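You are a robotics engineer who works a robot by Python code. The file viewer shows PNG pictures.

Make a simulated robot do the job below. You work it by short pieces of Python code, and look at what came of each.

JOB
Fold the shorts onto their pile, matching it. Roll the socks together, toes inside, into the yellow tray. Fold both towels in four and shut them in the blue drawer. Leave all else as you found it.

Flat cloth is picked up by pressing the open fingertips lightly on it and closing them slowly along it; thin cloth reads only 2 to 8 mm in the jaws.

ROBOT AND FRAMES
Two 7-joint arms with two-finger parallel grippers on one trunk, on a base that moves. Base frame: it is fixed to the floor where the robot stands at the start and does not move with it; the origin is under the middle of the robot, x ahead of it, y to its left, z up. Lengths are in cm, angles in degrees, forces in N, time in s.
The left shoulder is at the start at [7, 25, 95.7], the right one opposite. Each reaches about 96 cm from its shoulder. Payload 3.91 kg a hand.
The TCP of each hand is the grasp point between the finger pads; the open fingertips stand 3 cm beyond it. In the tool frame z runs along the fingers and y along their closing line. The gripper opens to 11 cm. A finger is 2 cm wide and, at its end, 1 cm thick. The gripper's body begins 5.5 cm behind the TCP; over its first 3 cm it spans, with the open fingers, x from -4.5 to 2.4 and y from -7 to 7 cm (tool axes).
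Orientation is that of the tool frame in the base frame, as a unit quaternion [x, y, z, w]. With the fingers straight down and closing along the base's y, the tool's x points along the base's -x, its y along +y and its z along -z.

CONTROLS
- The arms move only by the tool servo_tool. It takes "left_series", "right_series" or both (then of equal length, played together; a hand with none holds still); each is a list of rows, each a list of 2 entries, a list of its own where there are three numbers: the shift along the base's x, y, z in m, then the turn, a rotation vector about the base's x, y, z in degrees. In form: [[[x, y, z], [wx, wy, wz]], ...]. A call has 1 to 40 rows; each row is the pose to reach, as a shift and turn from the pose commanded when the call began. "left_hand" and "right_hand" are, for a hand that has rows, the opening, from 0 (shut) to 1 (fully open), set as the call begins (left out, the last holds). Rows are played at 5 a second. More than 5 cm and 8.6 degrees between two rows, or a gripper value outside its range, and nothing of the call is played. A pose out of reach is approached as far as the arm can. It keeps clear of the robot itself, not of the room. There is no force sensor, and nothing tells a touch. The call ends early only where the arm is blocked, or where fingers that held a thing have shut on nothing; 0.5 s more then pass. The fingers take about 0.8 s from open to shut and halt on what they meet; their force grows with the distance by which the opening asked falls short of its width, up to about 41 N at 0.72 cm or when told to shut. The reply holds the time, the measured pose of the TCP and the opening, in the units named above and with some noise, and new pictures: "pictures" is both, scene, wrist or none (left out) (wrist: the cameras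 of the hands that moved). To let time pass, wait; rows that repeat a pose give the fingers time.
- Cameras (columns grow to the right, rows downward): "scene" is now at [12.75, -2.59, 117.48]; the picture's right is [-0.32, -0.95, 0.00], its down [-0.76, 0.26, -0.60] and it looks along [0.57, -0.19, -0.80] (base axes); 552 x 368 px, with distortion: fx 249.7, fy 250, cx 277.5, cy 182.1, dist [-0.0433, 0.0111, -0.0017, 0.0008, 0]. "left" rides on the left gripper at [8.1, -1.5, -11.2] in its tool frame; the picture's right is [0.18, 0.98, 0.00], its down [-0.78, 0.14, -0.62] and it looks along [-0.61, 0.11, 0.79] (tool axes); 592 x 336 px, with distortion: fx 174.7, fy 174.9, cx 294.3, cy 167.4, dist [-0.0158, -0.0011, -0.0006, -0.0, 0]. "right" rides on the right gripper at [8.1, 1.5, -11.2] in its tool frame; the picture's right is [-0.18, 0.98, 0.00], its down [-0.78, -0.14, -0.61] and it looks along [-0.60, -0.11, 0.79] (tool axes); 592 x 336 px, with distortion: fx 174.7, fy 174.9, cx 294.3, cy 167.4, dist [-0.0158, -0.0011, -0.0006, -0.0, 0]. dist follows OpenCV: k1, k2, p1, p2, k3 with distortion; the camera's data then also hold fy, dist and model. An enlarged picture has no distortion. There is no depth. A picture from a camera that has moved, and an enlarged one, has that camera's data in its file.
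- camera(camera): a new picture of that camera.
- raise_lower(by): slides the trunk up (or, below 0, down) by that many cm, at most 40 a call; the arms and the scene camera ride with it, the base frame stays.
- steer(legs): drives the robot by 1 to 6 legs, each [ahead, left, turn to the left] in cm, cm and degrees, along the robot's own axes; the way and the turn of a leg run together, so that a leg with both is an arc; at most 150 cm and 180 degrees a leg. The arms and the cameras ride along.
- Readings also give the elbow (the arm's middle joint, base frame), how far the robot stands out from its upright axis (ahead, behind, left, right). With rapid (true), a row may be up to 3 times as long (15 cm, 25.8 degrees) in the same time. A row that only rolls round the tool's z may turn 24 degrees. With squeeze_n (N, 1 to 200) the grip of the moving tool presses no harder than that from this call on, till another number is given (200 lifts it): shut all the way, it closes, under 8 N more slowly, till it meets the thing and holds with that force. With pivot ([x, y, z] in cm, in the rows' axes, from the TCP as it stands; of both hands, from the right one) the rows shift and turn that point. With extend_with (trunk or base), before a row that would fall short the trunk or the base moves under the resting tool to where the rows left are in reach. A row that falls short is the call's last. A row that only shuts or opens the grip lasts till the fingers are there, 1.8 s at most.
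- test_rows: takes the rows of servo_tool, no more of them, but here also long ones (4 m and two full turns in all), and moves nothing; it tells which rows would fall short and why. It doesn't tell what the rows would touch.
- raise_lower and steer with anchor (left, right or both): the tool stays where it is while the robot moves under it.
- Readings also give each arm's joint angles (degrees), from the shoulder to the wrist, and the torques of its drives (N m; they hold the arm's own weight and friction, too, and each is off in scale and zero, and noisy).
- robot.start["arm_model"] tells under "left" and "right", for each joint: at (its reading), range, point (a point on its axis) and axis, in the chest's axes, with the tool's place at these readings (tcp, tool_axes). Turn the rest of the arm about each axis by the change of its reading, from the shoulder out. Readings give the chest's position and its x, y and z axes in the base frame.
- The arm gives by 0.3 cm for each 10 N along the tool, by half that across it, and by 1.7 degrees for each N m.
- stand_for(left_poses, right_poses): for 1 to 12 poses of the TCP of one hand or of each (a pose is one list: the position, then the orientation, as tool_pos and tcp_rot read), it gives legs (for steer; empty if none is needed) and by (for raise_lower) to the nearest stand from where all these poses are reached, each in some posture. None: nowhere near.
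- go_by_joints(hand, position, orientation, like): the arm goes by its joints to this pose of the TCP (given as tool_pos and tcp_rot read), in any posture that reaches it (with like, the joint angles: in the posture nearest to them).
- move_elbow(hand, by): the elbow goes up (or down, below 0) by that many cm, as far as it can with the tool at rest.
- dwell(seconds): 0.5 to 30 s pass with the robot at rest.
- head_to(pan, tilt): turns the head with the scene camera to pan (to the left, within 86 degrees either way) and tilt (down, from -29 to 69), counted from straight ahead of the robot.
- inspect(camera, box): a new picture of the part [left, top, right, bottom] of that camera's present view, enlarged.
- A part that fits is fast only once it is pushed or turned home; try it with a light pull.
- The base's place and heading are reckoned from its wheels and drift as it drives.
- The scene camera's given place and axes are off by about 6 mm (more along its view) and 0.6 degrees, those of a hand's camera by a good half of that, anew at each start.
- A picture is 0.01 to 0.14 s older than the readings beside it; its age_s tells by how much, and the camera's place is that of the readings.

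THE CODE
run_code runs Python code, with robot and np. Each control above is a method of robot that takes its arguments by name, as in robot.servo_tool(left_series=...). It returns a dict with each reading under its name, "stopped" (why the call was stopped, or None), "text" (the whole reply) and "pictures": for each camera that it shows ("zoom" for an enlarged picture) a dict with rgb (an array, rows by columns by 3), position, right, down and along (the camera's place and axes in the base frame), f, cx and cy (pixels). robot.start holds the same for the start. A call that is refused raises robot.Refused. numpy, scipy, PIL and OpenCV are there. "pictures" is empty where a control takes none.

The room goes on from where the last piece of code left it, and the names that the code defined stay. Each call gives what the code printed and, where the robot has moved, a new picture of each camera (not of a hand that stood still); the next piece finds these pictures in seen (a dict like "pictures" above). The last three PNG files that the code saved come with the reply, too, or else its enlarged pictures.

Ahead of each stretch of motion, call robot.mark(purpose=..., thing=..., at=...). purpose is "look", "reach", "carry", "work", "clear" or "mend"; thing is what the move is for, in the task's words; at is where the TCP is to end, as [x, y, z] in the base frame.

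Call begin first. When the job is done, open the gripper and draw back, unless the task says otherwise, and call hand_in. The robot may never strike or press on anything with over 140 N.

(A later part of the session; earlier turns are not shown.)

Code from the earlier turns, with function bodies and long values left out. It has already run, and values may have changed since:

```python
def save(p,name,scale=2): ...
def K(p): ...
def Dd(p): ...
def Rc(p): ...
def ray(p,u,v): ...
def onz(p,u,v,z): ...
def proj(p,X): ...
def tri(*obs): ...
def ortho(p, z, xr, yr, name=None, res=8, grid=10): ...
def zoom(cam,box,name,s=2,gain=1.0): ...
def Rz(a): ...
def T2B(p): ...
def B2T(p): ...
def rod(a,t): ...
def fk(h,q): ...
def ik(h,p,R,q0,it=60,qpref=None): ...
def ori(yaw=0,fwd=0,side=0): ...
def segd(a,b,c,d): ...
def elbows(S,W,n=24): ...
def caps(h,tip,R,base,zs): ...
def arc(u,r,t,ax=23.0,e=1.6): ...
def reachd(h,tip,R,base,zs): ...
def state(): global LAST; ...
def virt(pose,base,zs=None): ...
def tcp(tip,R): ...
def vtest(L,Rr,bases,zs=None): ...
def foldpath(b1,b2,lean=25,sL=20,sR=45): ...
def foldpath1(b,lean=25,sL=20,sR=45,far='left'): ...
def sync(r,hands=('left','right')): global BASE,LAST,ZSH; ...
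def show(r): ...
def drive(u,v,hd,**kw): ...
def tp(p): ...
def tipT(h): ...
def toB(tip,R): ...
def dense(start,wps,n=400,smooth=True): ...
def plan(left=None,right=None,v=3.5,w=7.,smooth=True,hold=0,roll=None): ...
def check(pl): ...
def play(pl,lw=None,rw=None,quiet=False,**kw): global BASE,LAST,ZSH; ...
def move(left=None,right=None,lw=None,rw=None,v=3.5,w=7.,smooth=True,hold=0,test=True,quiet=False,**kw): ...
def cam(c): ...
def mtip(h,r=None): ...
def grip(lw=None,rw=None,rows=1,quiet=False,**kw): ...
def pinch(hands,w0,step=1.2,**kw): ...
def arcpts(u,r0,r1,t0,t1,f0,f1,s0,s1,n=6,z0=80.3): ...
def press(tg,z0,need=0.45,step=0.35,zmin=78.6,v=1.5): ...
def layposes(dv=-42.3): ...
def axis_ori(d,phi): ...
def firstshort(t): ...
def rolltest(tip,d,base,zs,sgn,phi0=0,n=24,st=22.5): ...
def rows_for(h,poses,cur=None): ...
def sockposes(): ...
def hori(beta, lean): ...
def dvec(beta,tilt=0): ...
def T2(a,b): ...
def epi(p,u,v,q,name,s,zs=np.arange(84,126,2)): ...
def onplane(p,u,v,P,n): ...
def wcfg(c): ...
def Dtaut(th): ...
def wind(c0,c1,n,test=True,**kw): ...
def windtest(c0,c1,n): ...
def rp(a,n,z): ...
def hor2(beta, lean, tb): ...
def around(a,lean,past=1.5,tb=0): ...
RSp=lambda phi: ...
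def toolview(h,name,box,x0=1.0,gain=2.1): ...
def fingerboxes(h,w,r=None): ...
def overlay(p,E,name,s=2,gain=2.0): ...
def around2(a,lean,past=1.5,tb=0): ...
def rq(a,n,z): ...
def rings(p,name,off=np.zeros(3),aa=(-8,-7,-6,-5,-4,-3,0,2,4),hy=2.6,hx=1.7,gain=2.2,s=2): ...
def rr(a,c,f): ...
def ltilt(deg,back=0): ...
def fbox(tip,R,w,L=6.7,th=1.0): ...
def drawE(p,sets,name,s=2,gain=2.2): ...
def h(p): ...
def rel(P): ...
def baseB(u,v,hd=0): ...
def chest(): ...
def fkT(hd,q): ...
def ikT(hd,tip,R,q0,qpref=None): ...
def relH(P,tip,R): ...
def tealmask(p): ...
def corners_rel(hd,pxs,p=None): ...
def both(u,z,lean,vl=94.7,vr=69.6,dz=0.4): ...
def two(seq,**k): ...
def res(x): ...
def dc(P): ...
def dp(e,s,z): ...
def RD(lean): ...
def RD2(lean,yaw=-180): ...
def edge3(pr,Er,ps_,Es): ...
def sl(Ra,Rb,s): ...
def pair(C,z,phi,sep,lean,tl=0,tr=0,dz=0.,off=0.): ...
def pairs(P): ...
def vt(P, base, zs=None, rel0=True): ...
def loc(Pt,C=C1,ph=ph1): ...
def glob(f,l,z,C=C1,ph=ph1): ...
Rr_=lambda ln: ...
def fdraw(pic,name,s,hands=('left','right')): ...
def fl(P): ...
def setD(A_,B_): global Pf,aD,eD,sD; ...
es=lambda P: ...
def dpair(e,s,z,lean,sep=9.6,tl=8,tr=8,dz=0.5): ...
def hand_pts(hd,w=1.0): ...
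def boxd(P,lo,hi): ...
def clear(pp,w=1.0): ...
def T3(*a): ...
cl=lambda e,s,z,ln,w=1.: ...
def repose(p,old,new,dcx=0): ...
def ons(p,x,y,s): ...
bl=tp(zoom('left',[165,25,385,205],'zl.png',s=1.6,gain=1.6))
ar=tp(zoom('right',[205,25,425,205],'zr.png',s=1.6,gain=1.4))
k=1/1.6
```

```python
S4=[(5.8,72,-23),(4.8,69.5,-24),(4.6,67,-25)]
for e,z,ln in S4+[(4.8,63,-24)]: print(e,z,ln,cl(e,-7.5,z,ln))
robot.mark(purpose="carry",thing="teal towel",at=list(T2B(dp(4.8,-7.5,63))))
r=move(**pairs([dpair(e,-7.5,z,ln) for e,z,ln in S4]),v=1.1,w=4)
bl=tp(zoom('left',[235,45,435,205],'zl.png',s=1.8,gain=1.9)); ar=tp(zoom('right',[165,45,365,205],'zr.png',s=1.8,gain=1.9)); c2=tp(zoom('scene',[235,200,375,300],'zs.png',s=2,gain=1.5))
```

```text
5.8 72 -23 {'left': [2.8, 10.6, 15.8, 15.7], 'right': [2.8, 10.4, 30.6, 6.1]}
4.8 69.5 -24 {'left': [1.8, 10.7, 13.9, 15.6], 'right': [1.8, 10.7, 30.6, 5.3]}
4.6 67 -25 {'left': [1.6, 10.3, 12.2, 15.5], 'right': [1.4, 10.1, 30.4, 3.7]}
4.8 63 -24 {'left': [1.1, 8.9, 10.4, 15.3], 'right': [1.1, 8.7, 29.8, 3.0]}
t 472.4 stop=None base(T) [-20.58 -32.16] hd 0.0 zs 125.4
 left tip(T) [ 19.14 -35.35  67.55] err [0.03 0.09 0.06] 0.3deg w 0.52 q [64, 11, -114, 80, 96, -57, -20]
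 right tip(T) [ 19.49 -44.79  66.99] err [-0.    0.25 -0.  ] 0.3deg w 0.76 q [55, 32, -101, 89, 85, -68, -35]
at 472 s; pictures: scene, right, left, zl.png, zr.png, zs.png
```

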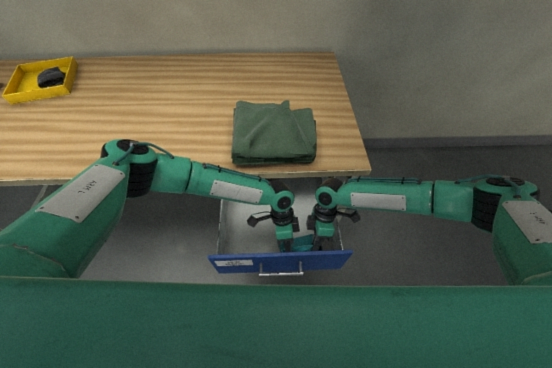

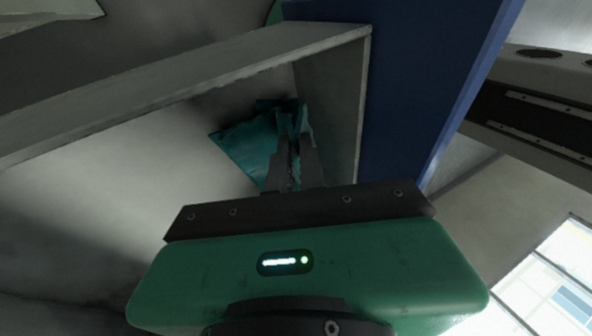

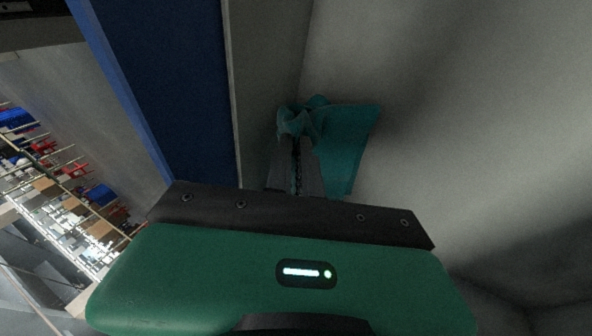

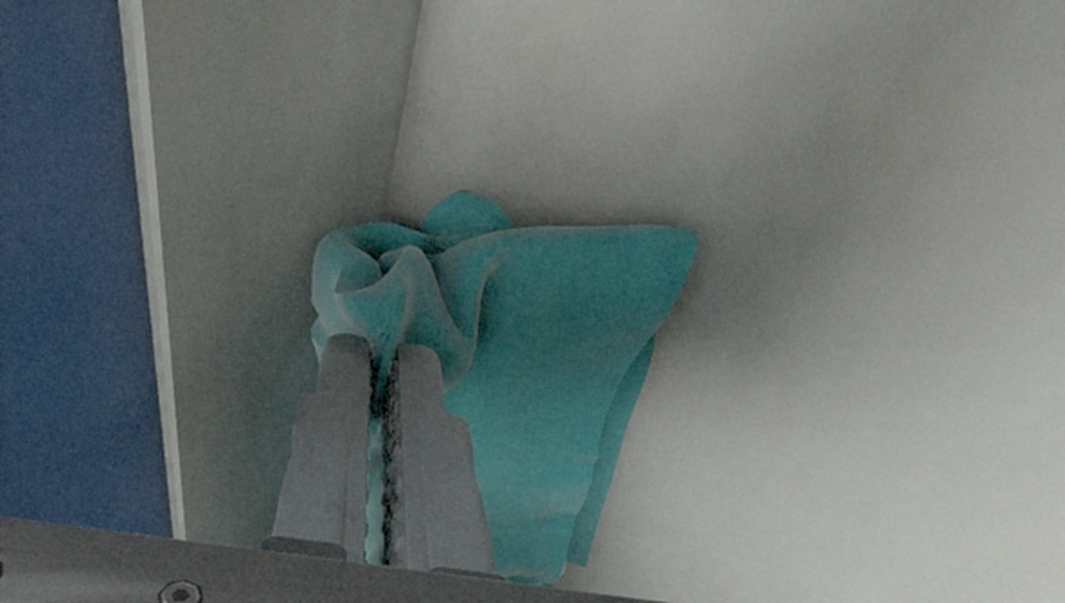

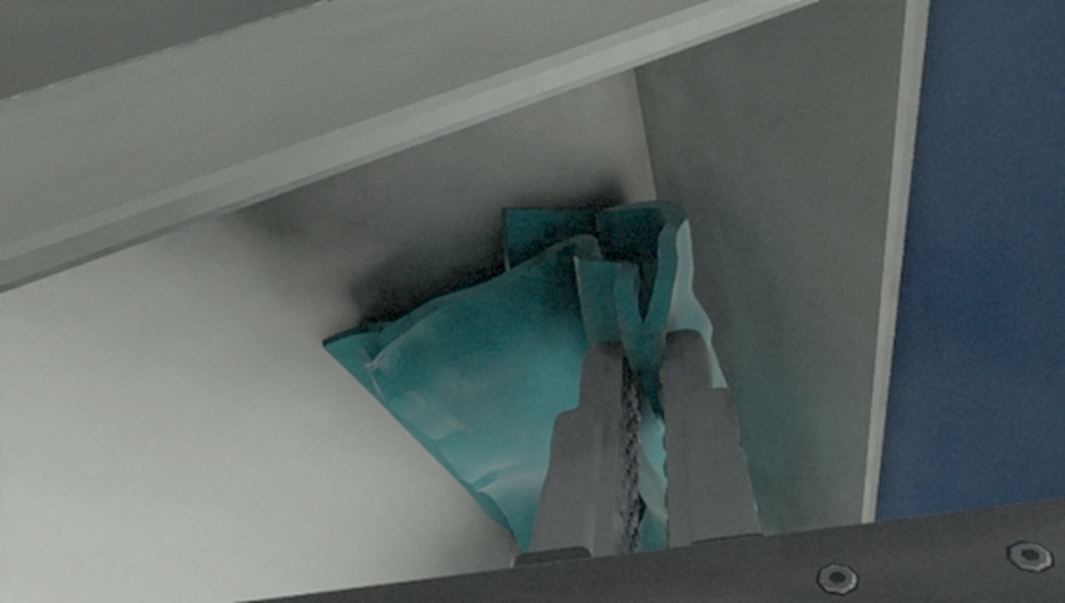

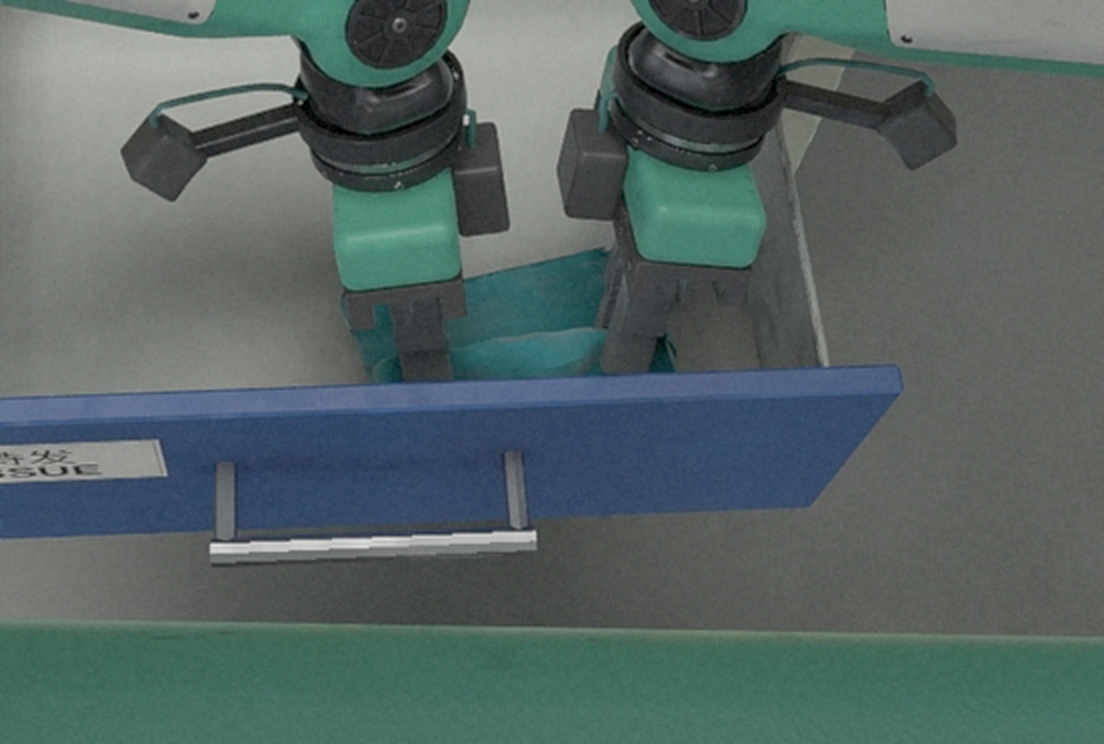

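```python
k=1/1.8
print('R',[es(onz(ar,x*k,y*k,z)) for x,y,z in [(324,343,60.6),(375,365,61),(504,208,60.3),(670,203,61),(655,200,60),(636,70,60)]])
print('L',[es(onz(bl,x*k,y*k,z)) for x,y,z in [(697,232,61.8),(586,566,61.2),(465,191,61.3),(512,226,61.3),(422,230,61.3),(385,200,60.8),(420,0,60.8)]])
b1=tp(zoom('left',[270,80,360,150],'zl.png',s=2,gain=2.2)); a1=tp(zoom('right',[240,80,330,150],'zr.png',s=2,gain=2.2))
```

```text
R [array([ 11.77, -12.83,  60.6 ]), array([ 10.82, -11.79,  61.  ]), array([  5.51, -14.46,  60.3 ]), array([  0.59, -13.06,  61.  ]), array([  0.66, -12.86,  60.  ]), array([  0.56, -16.65,  60.  ])]
L [array([10.25,  1.19, 61.8 ]), array([ 12.94, -12.35,  61.2 ]), array([ 3.96, -0.14, 61.3 ]), array([ 5.62, -0.6 , 61.3 ]), array([ 2.96, -1.74, 61.3 ]), array([ 1.36, -1.51, 60.8 ]), array([ 1.27,  3.87, 60.8 ])]
at 472 s; pictures: zl.png, zr.png
```

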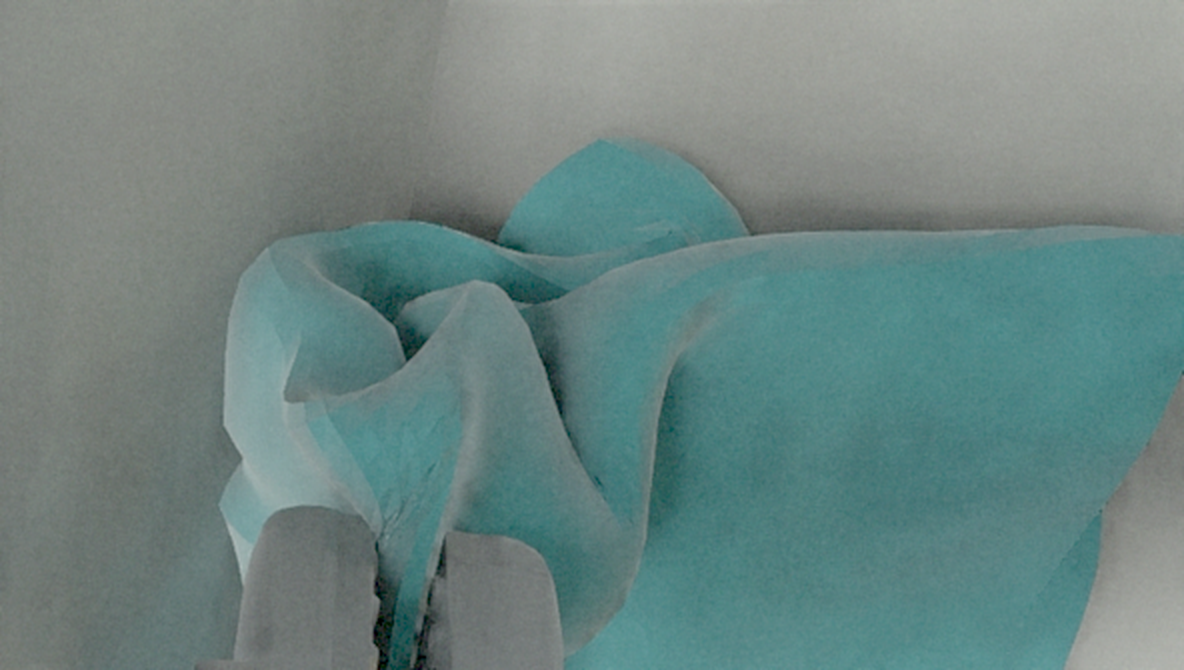

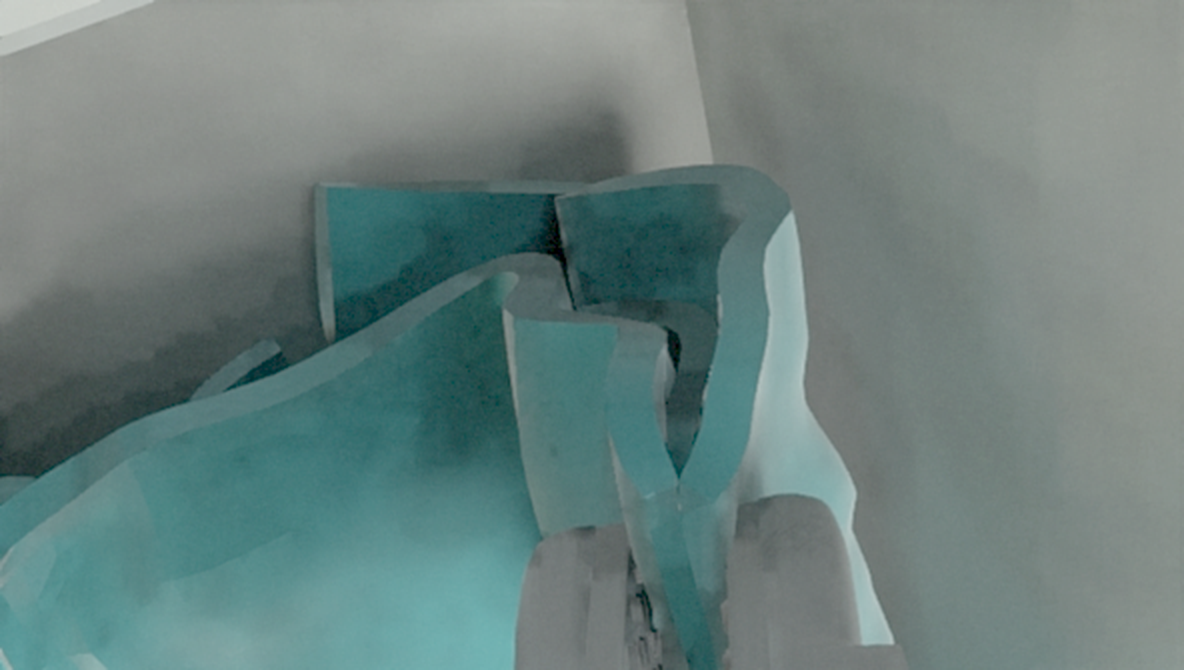

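```python
S5=[(5.8,71.0,-24),(12,71.2,-22),(17,71.2,-9),(21,71.2,13),(26.3,71.0,47)]
for e,z,ln in S5: print(e,z,ln,cl(e,-7.5,z,ln))
robot.mark(purpose="carry",thing="teal towel",at=list(T2B(dp(26,-7.5,71))))
r=move(**pairs([dpair(e,-7.5,z,ln) for e,z,ln in S5[:3]]),v=1.6,w=5,smooth=0.25)
bl=tp(zoom('left',[195,45,395,205],'zl.png',s=1.8,gain=1.9)); ar=tp(zoom('right',[205,45,405,205],'zr.png',s=1.8,gain=1.9)); c2=tp(zoom('scene',[235,180,375,280],'zs.png',s=2,gain=1.5))
```

```text
5.8 71.0 -24 {'left': [2.8, 10.0, 14.9, 15.6], 'right': [2.8, 9.9, 30.6, 5.9]}
12 71.2 -22 {'left': [9.0, 4.9, 15.2, 15.6], 'right': [9.0, 4.6, 30.6, 6.0]}
17 71.2 -9 {'left': [11.8, 2.5, 15.9, 15.7], 'right': [11.6, 2.4, 30.6, 6.0]}
21 71.2 13 {'left': [12.1, 2.2, 15.2, 15.7], 'right': [11.9, 2.0, 30.6, 6.0]}
26.3 71.0 47 {'left': [9.1, 1.3, 11.7, 15.6], 'right': [8.7, 1.7, 30.4, 3.8]}
t 474.9 stop=None base(T) [-20.58 -32.16] hd 0.0 zs 125.3
 left tip(T) [ 31.56 -34.8   71.7 ] err [ 0.08  0.12 -0.  ] 0.2deg w 0.52 q [72, 11, -114, 77, 89, -55, -20]
 right tip(T) [ 31.91 -44.28  71.22] err [0.03 0.23 0.02] 0.0deg w 0.72 q [63, 31, -99, 85, 79, -64, -36]
at 475 s; pictures: scene, right, left, zl.png, zr.png, zs.png
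```

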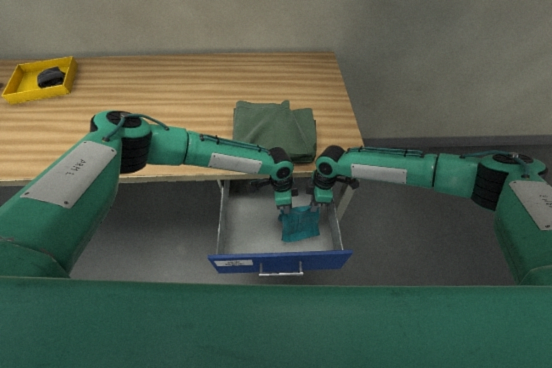

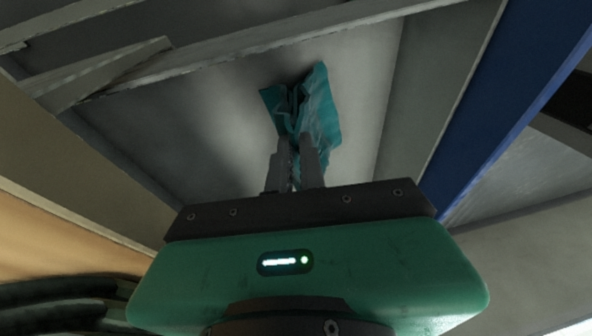

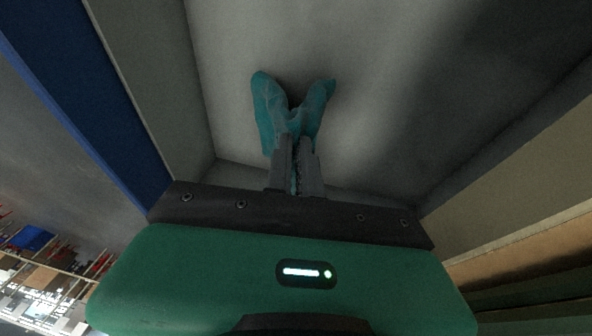

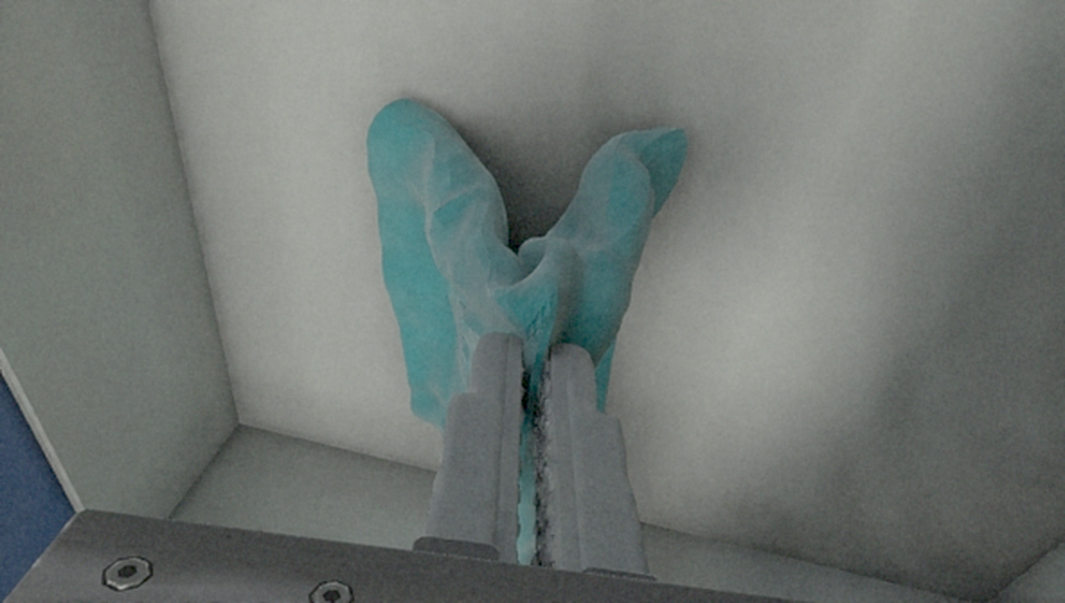

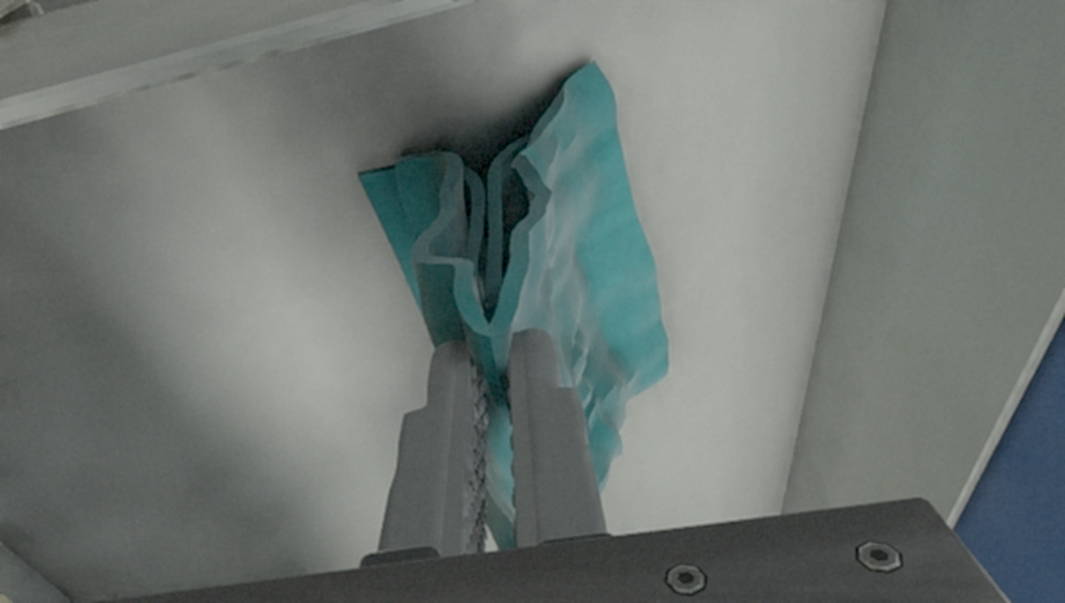

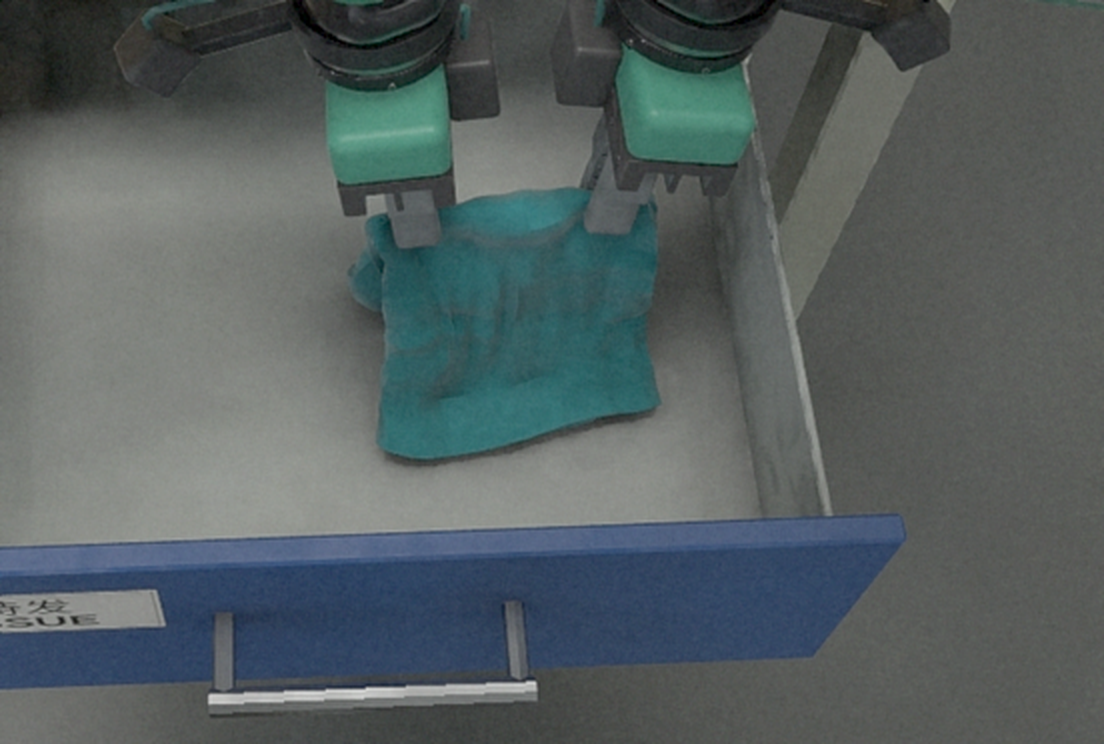

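```python
for base in [(-8,3,0),(-12,3,0),(-15,3,0)]:
  for lnE in (-25,-35):
    P=[pair((u,3),z,0,9.6,ln,8,8,0.5) for u,z,ln in [(33,86,-9),(36,83.5,-15),(43,82.6,lnE),(50.5,81.9,lnE)]]
    print(base,lnE,vt(P,base)[:230])
  for lnG in (80,90,100):
    P=[pair((u,3),z,0,9.8,ln,8,8,0.5) for u,z,ln in [(40,92,20),(33,84,60),(34,79.5,lnG),(38.8,79.5,lnG),(36,88,60),(30,95,25)]]
    print(base,'grip',lnG,vt(P,base)[:230])
```

```text
(-8, 3, 0) -25 every row is in reach
(-8, 3, 0) -35 every row is in reach
(-8, 3, 0) grip 80 every row is in reach
(-8, 3, 0) grip 90 every row is in reach
(-8, 3, 0) grip 100 every row is in reach
(-12, 3, 0) -25 every row is in reach
(-12, 3, 0) -35 every row is in reach
(-12, 3, 0) grip 80 every row is in reach
(-12, 3, 0) grip 90 every row is in reach
(-12, 3, 0) grip 100 every row is in reach
(-15, 3, 0) -25 every row is in reach
(-15, 3, 0) -35 right hand would fall short: row 4 (row 4: the arm is stretched; short by 0.4 cm and 0.0 degrees; the last pose is in reach with the trunk moved by -5.0 cm; with extend_with the robot looks for a place from which the rows are in r
(-15, 3, 0) grip 80 every row is in reach
(-15, 3, 0) grip 90 every row is in reach
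(-15, 3, 0) grip 100 every row is in reach
at 475 s; pictures: scene
```

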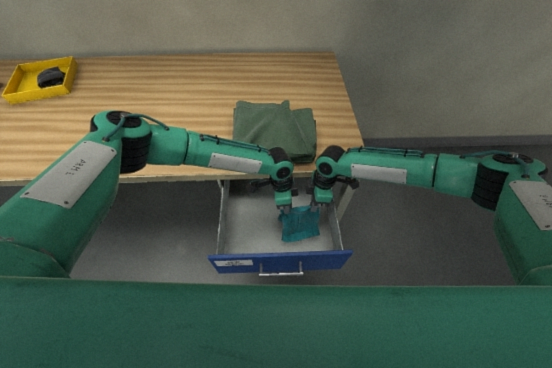

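```python
robot.mark(purpose="mend",thing="teal towel",at=list(T2B([32,3,91])))
r=move(**pairs([dpair(14,-7,78,-9),dpair(10.5,-3,88,-9),dpair(9.5,1,91,-9)]),v=3,w=6,quiet=True)
r=drive(-12,3,0)
ps=cam('scene'); ortho(ps,79.6,(25,70),(-30,35),'o.png',res=14,grid=5)
bl=tp(zoom('left',[195,45,395,205],'zl.png',s=1.6,gain=1.5)); ar=tp(zoom('right',[195,45,395,205],'zr.png',s=1.6,gain=1.4))
```

```text
t 480.2 stop=None base(T) [-12.55   2.71] hd 0.2 zs 125.3
 left tip(T) [32.22  8.3  91.52] err [0. 0. 0.] 0.0deg w 0.52 q [91, 30, -110, 114, 92, -64, -5]
 right tip(T) [32.62 -1.18 91.  ] err [0. 0. 0.] 0.0deg w 0.72 q [76, 30, -93, 112, 85, -79, -10]
at 481 s; pictures: scene, right, left, o.png, zl.png, zr.png
```

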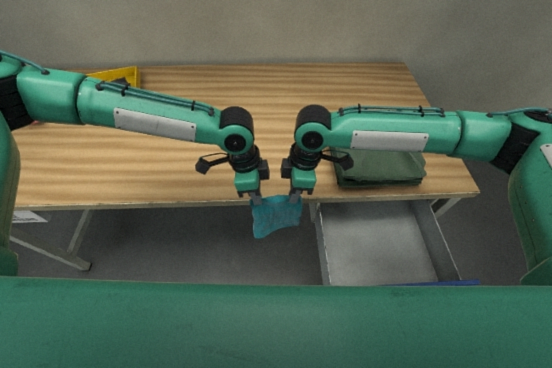

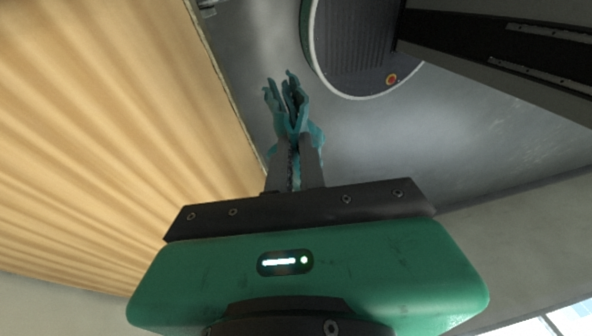

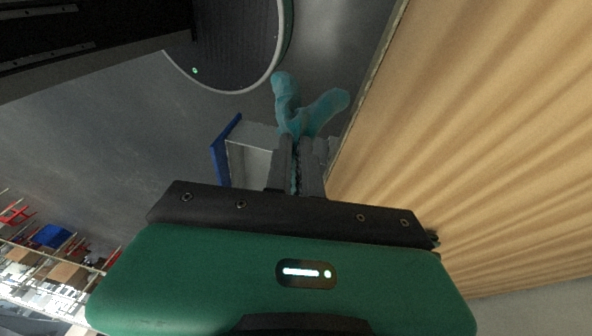

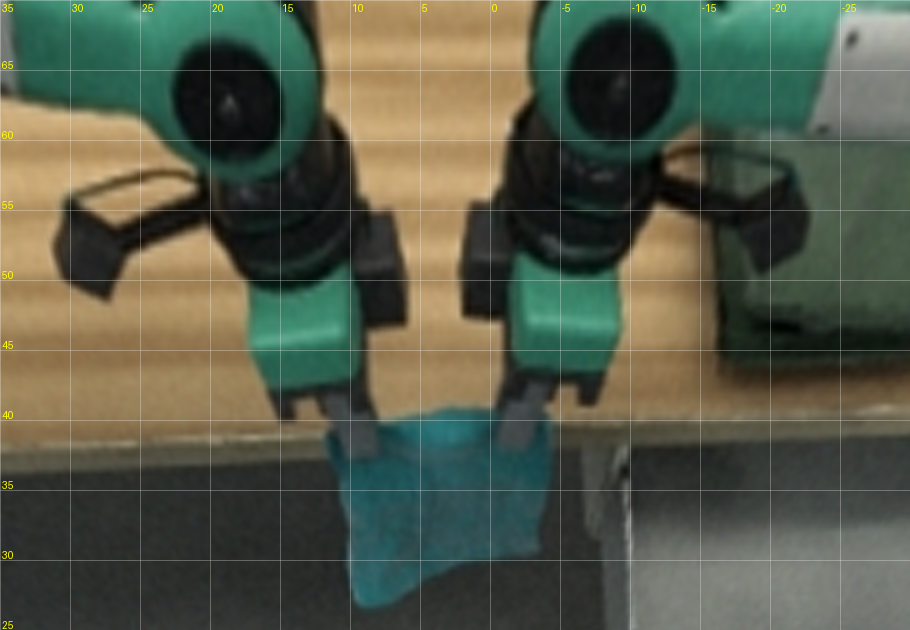

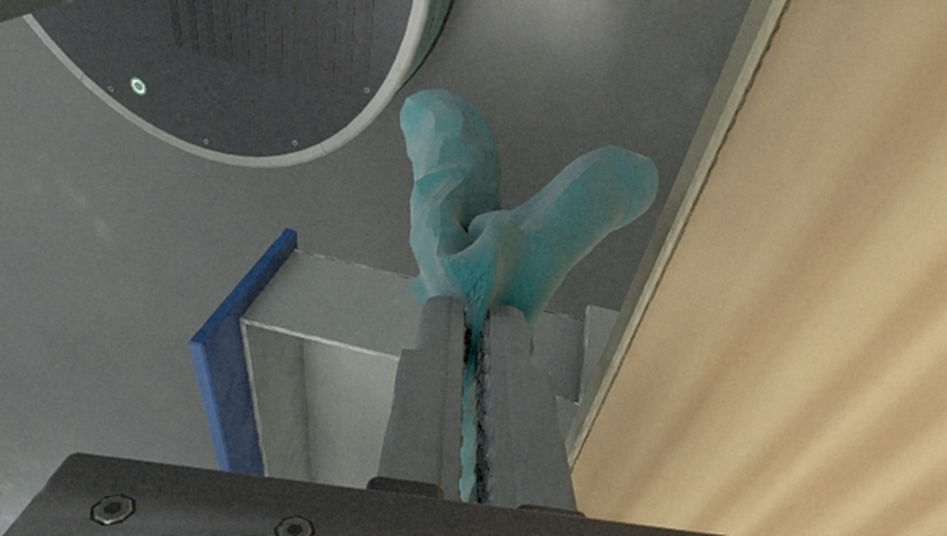

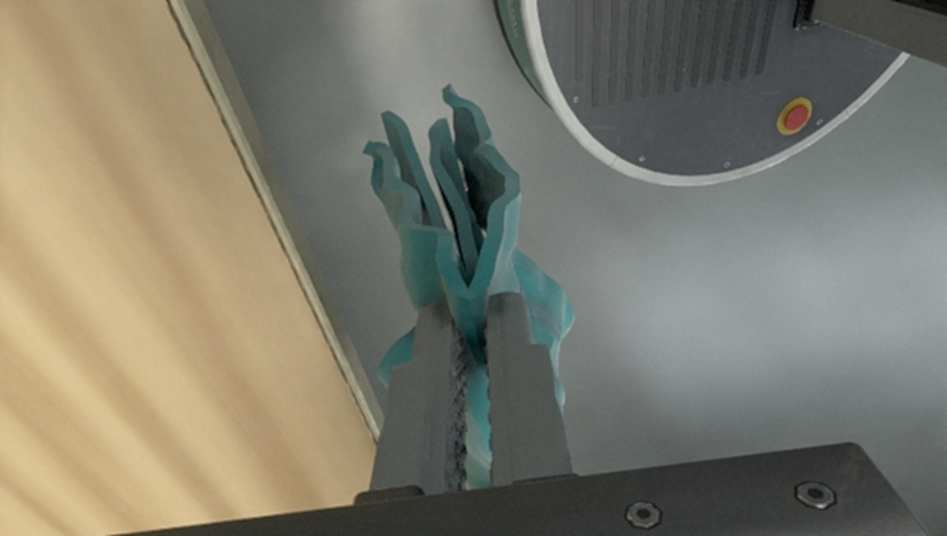

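```python
E0=np.array([39.45,3.5]); phE=2.4
def epair(d,z,ln,l=0,sep=9.6,tl=8,tr=8,dz=0.55): return pair(E0+Rz(phE).apply([d,l,0])[:2],z,phE,sep,ln,tl,tr,dz)
def el(P): 
    d=Rz(-phE).apply([P[0]-E0[0],P[1]-E0[1],0]); return np.round([d[0],d[1],P[2]],2)
robot.mark(purpose="work",thing="teal towel",at=list(T2B([49,3.5,82])))
r=move(**pairs([epair(*s) for s in [(-7.3,86,-13),(-3.5,83.6,-22),(3,82.7,-32),(9.5,81.8,-33)]]),v=2,w=6)
bl=tp(zoom('left',[175,45,375,205],'zl.png',s=1.8,gain=1.5)); ar=tp(zoom('right',[215,45,415,205],'zr.png',s=1.8,gain=1.4)); c2=tp(zoom('scene',[215,130,335,230],'zs.png',s=2,gain=1.4))
```

```text
t 483.9 stop=None base(T) [-12.56   2.7 ] hd 0.2 zs 125.2
 left tip(T) [48.65  8.56 82.42] err [-0.09 -0.12  0.07] 0.4deg w 0.52 q [75, 11, -104, 50, 118, -88, -50]
 right tip(T) [49.15 -0.89 81.77] err [-0.    0.02 -0.02] 0.5deg w 0.72 q [70, 7, -90, 45, 103, -95, -53]
at 484 s; pictures: scene, right, left, zl.png, zr.png, zs.png
```

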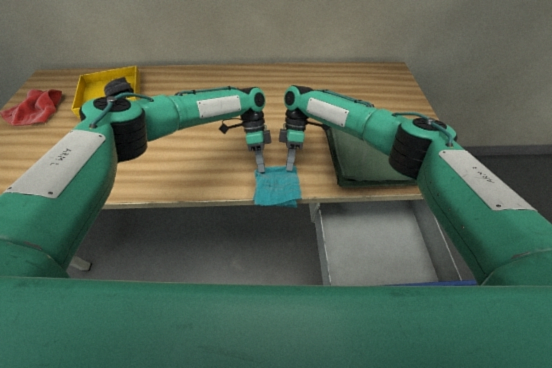

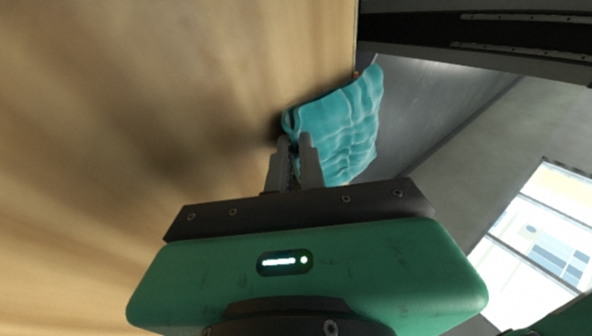

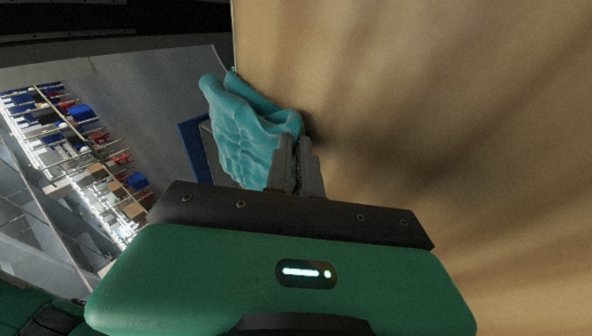

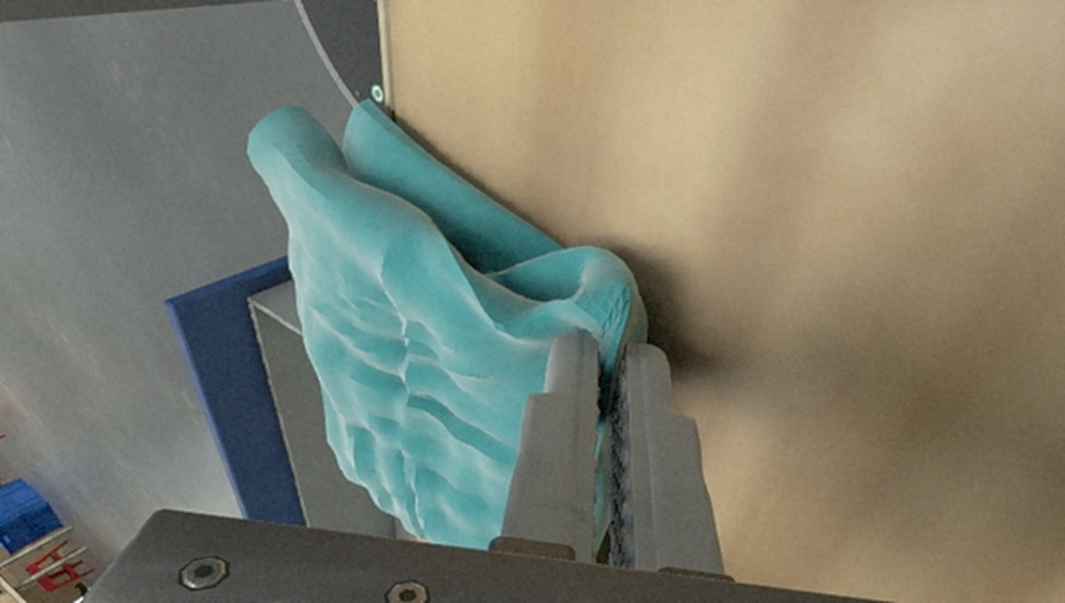

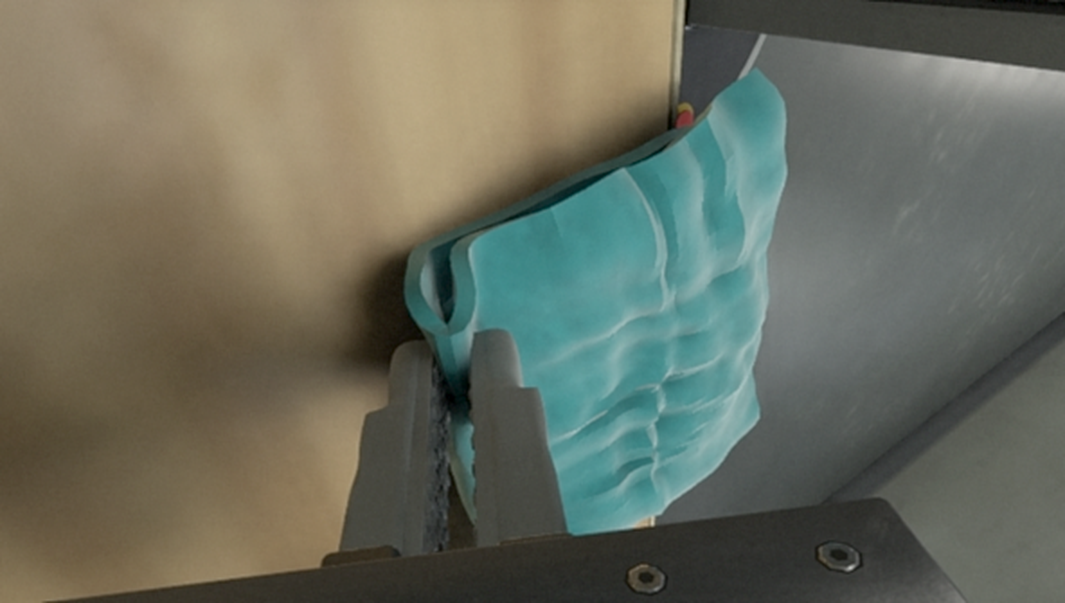

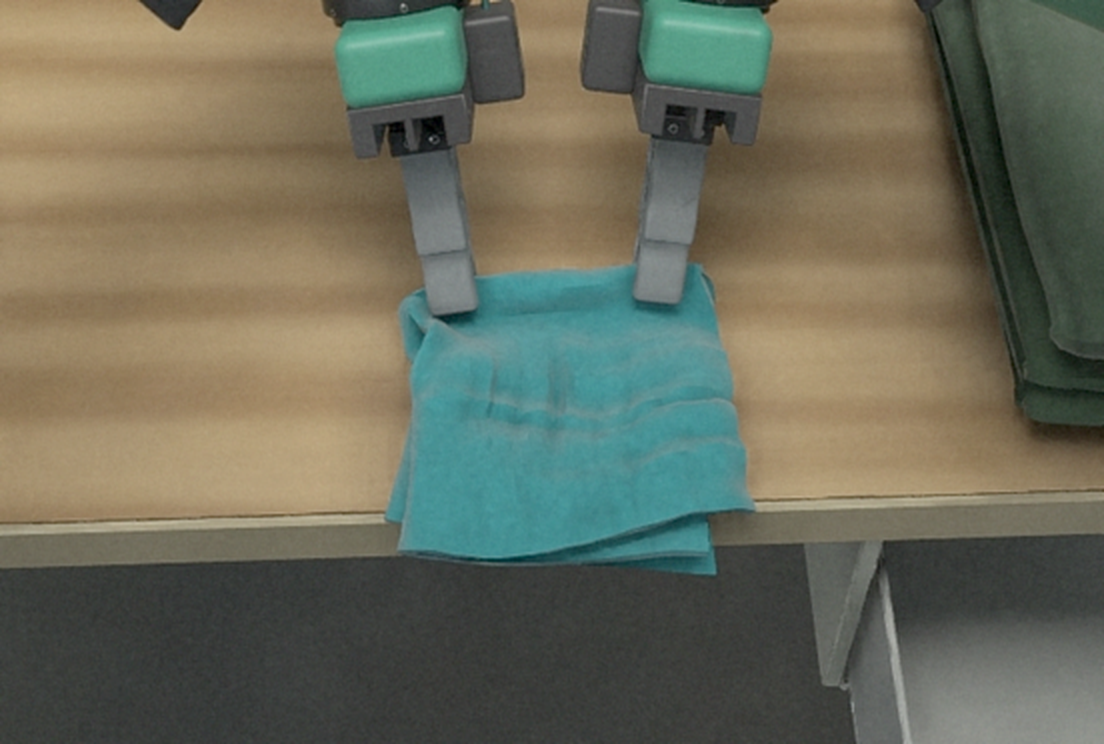

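```python
k=1/1.8
print('edge',el(onz(c2,0,523/2,79.6)),el(onz(c2,1100/2,490/2,79.6)))
print('bottom tube L',el(T3((c2,388/2,520/2),(bl,368*k,100*k))),el(onz(c2,388/2,520/2,80)))
print('top tube L',el(T3((c2,400/2,550/2),(bl,275*k,108*k))),el(onz(c2,400/2,550/2,80.6)))
print('top corner R',el(T3((c2,753/2,511/2),(ar,756*k,68*k))))
for px,z in (((714,552),79.8),((716,574),79),((560,565),79.6)): print('inner',el(onz(c2,px[0]/2,px[1]/2,z)))
c3=tp(zoom('scene',[250,188,305,215],'zs.png',s=2,gain=1.5)); a3=tp(zoom('right',[335,45,395,105],'zr.png',s=2,gain=1.6))
```

```text
edge [ 0.12 23.14 79.6 ] [  0.14 -22.74  79.6 ]
bottom tube L [-0.89  7.19 80.49] [-0.52  7.03 80.  ]
top tube L [-3.12  6.54 81.99] [-2.27  6.46 80.6 ]
top corner R [-1.35 -8.11 81.16]
inner [-2.36 -6.31 79.8 ]
inner [-2.96 -6.4  79.  ]
inner [-2.64  0.   79.6 ]
at 484 s; pictures: zs.png, zr.png
```

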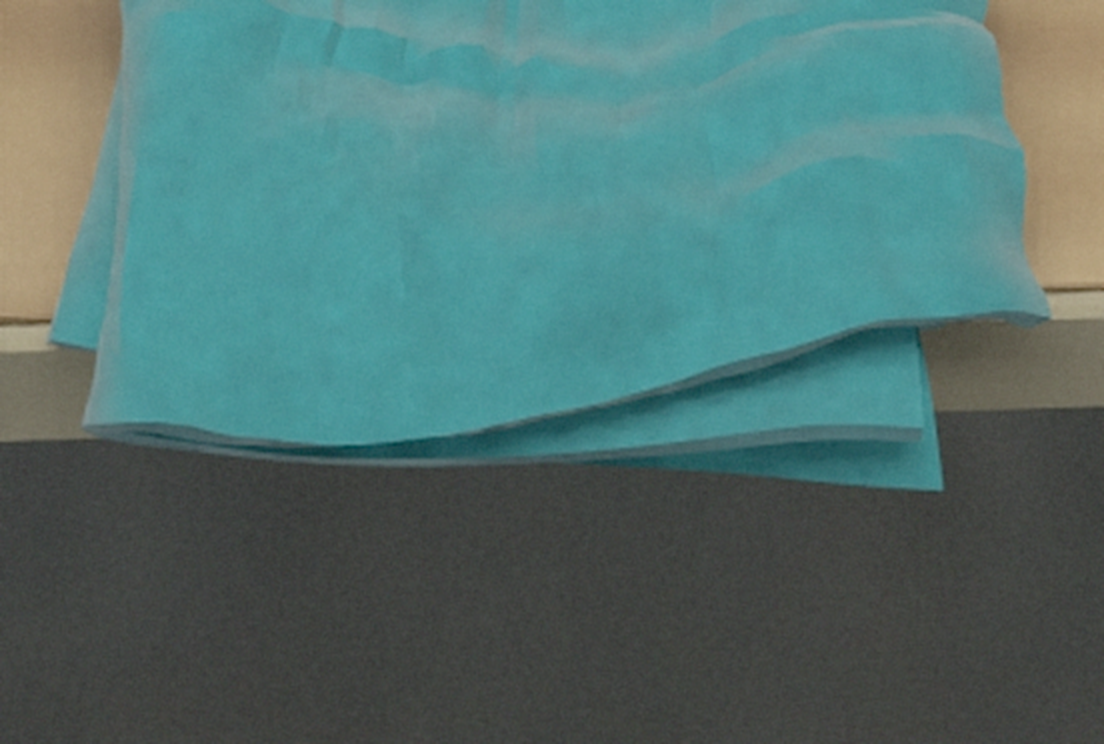

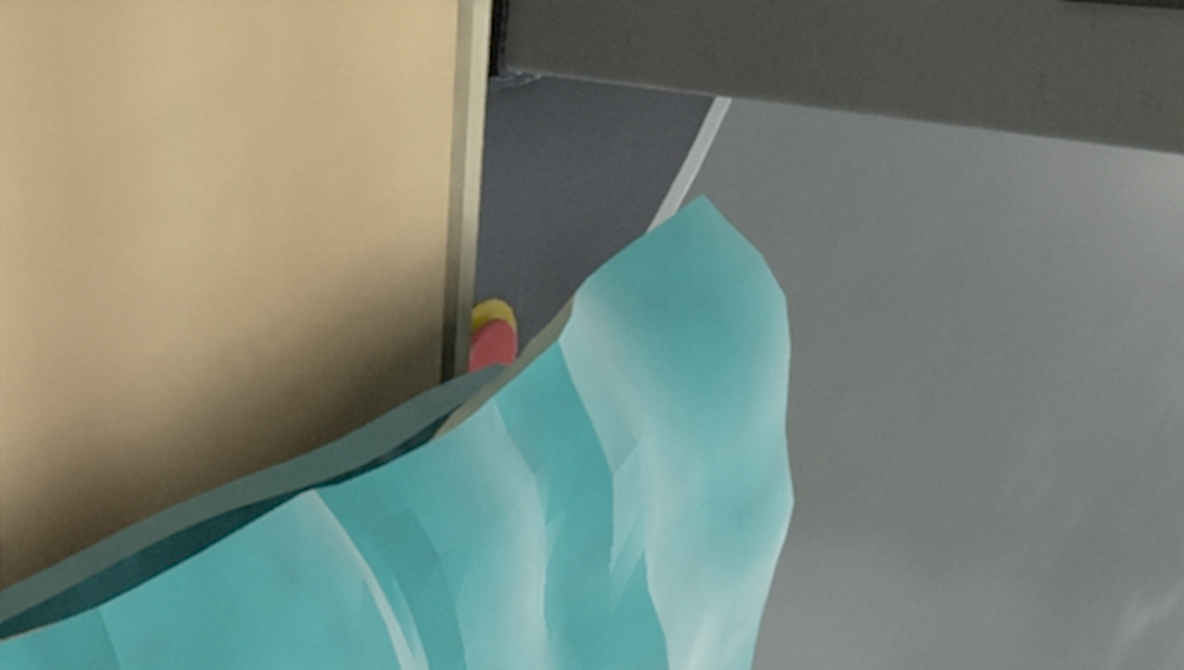

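```python
r=move(**pairs([epair(9.5,80.85,-35),epair(7.3,80.8,-35)]),v=0.8,w=4,smooth=0.2)
bl=tp(zoom('left',[175,45,375,205],'zl.png',s=1.8,gain=1.5)); ar=tp(zoom('right',[215,45,415,205],'zr.png',s=1.8,gain=1.4)); c2=tp(zoom('scene',[215,130,335,230],'zs.png',s=2,gain=1.4))
```

```text
t 485.1 stop=None base(T) [-12.56   2.7 ] hd 0.2 zs 125.3
 left tip(T) [46.75  8.56 81.82] err [ 0.22 -0.03  0.46] 0.3deg w 0.56 q [74, 12, -104, 53, 118, -88, -49]
 right tip(T) [47.   -1.02 80.93] err [ 0.05 -0.04  0.14] 0.3deg w 0.76 q [69, 8, -92, 48, 106, -94, -51]
at 485 s; pictures: scene, right, left, zl.png, zr.png, zs.png
```

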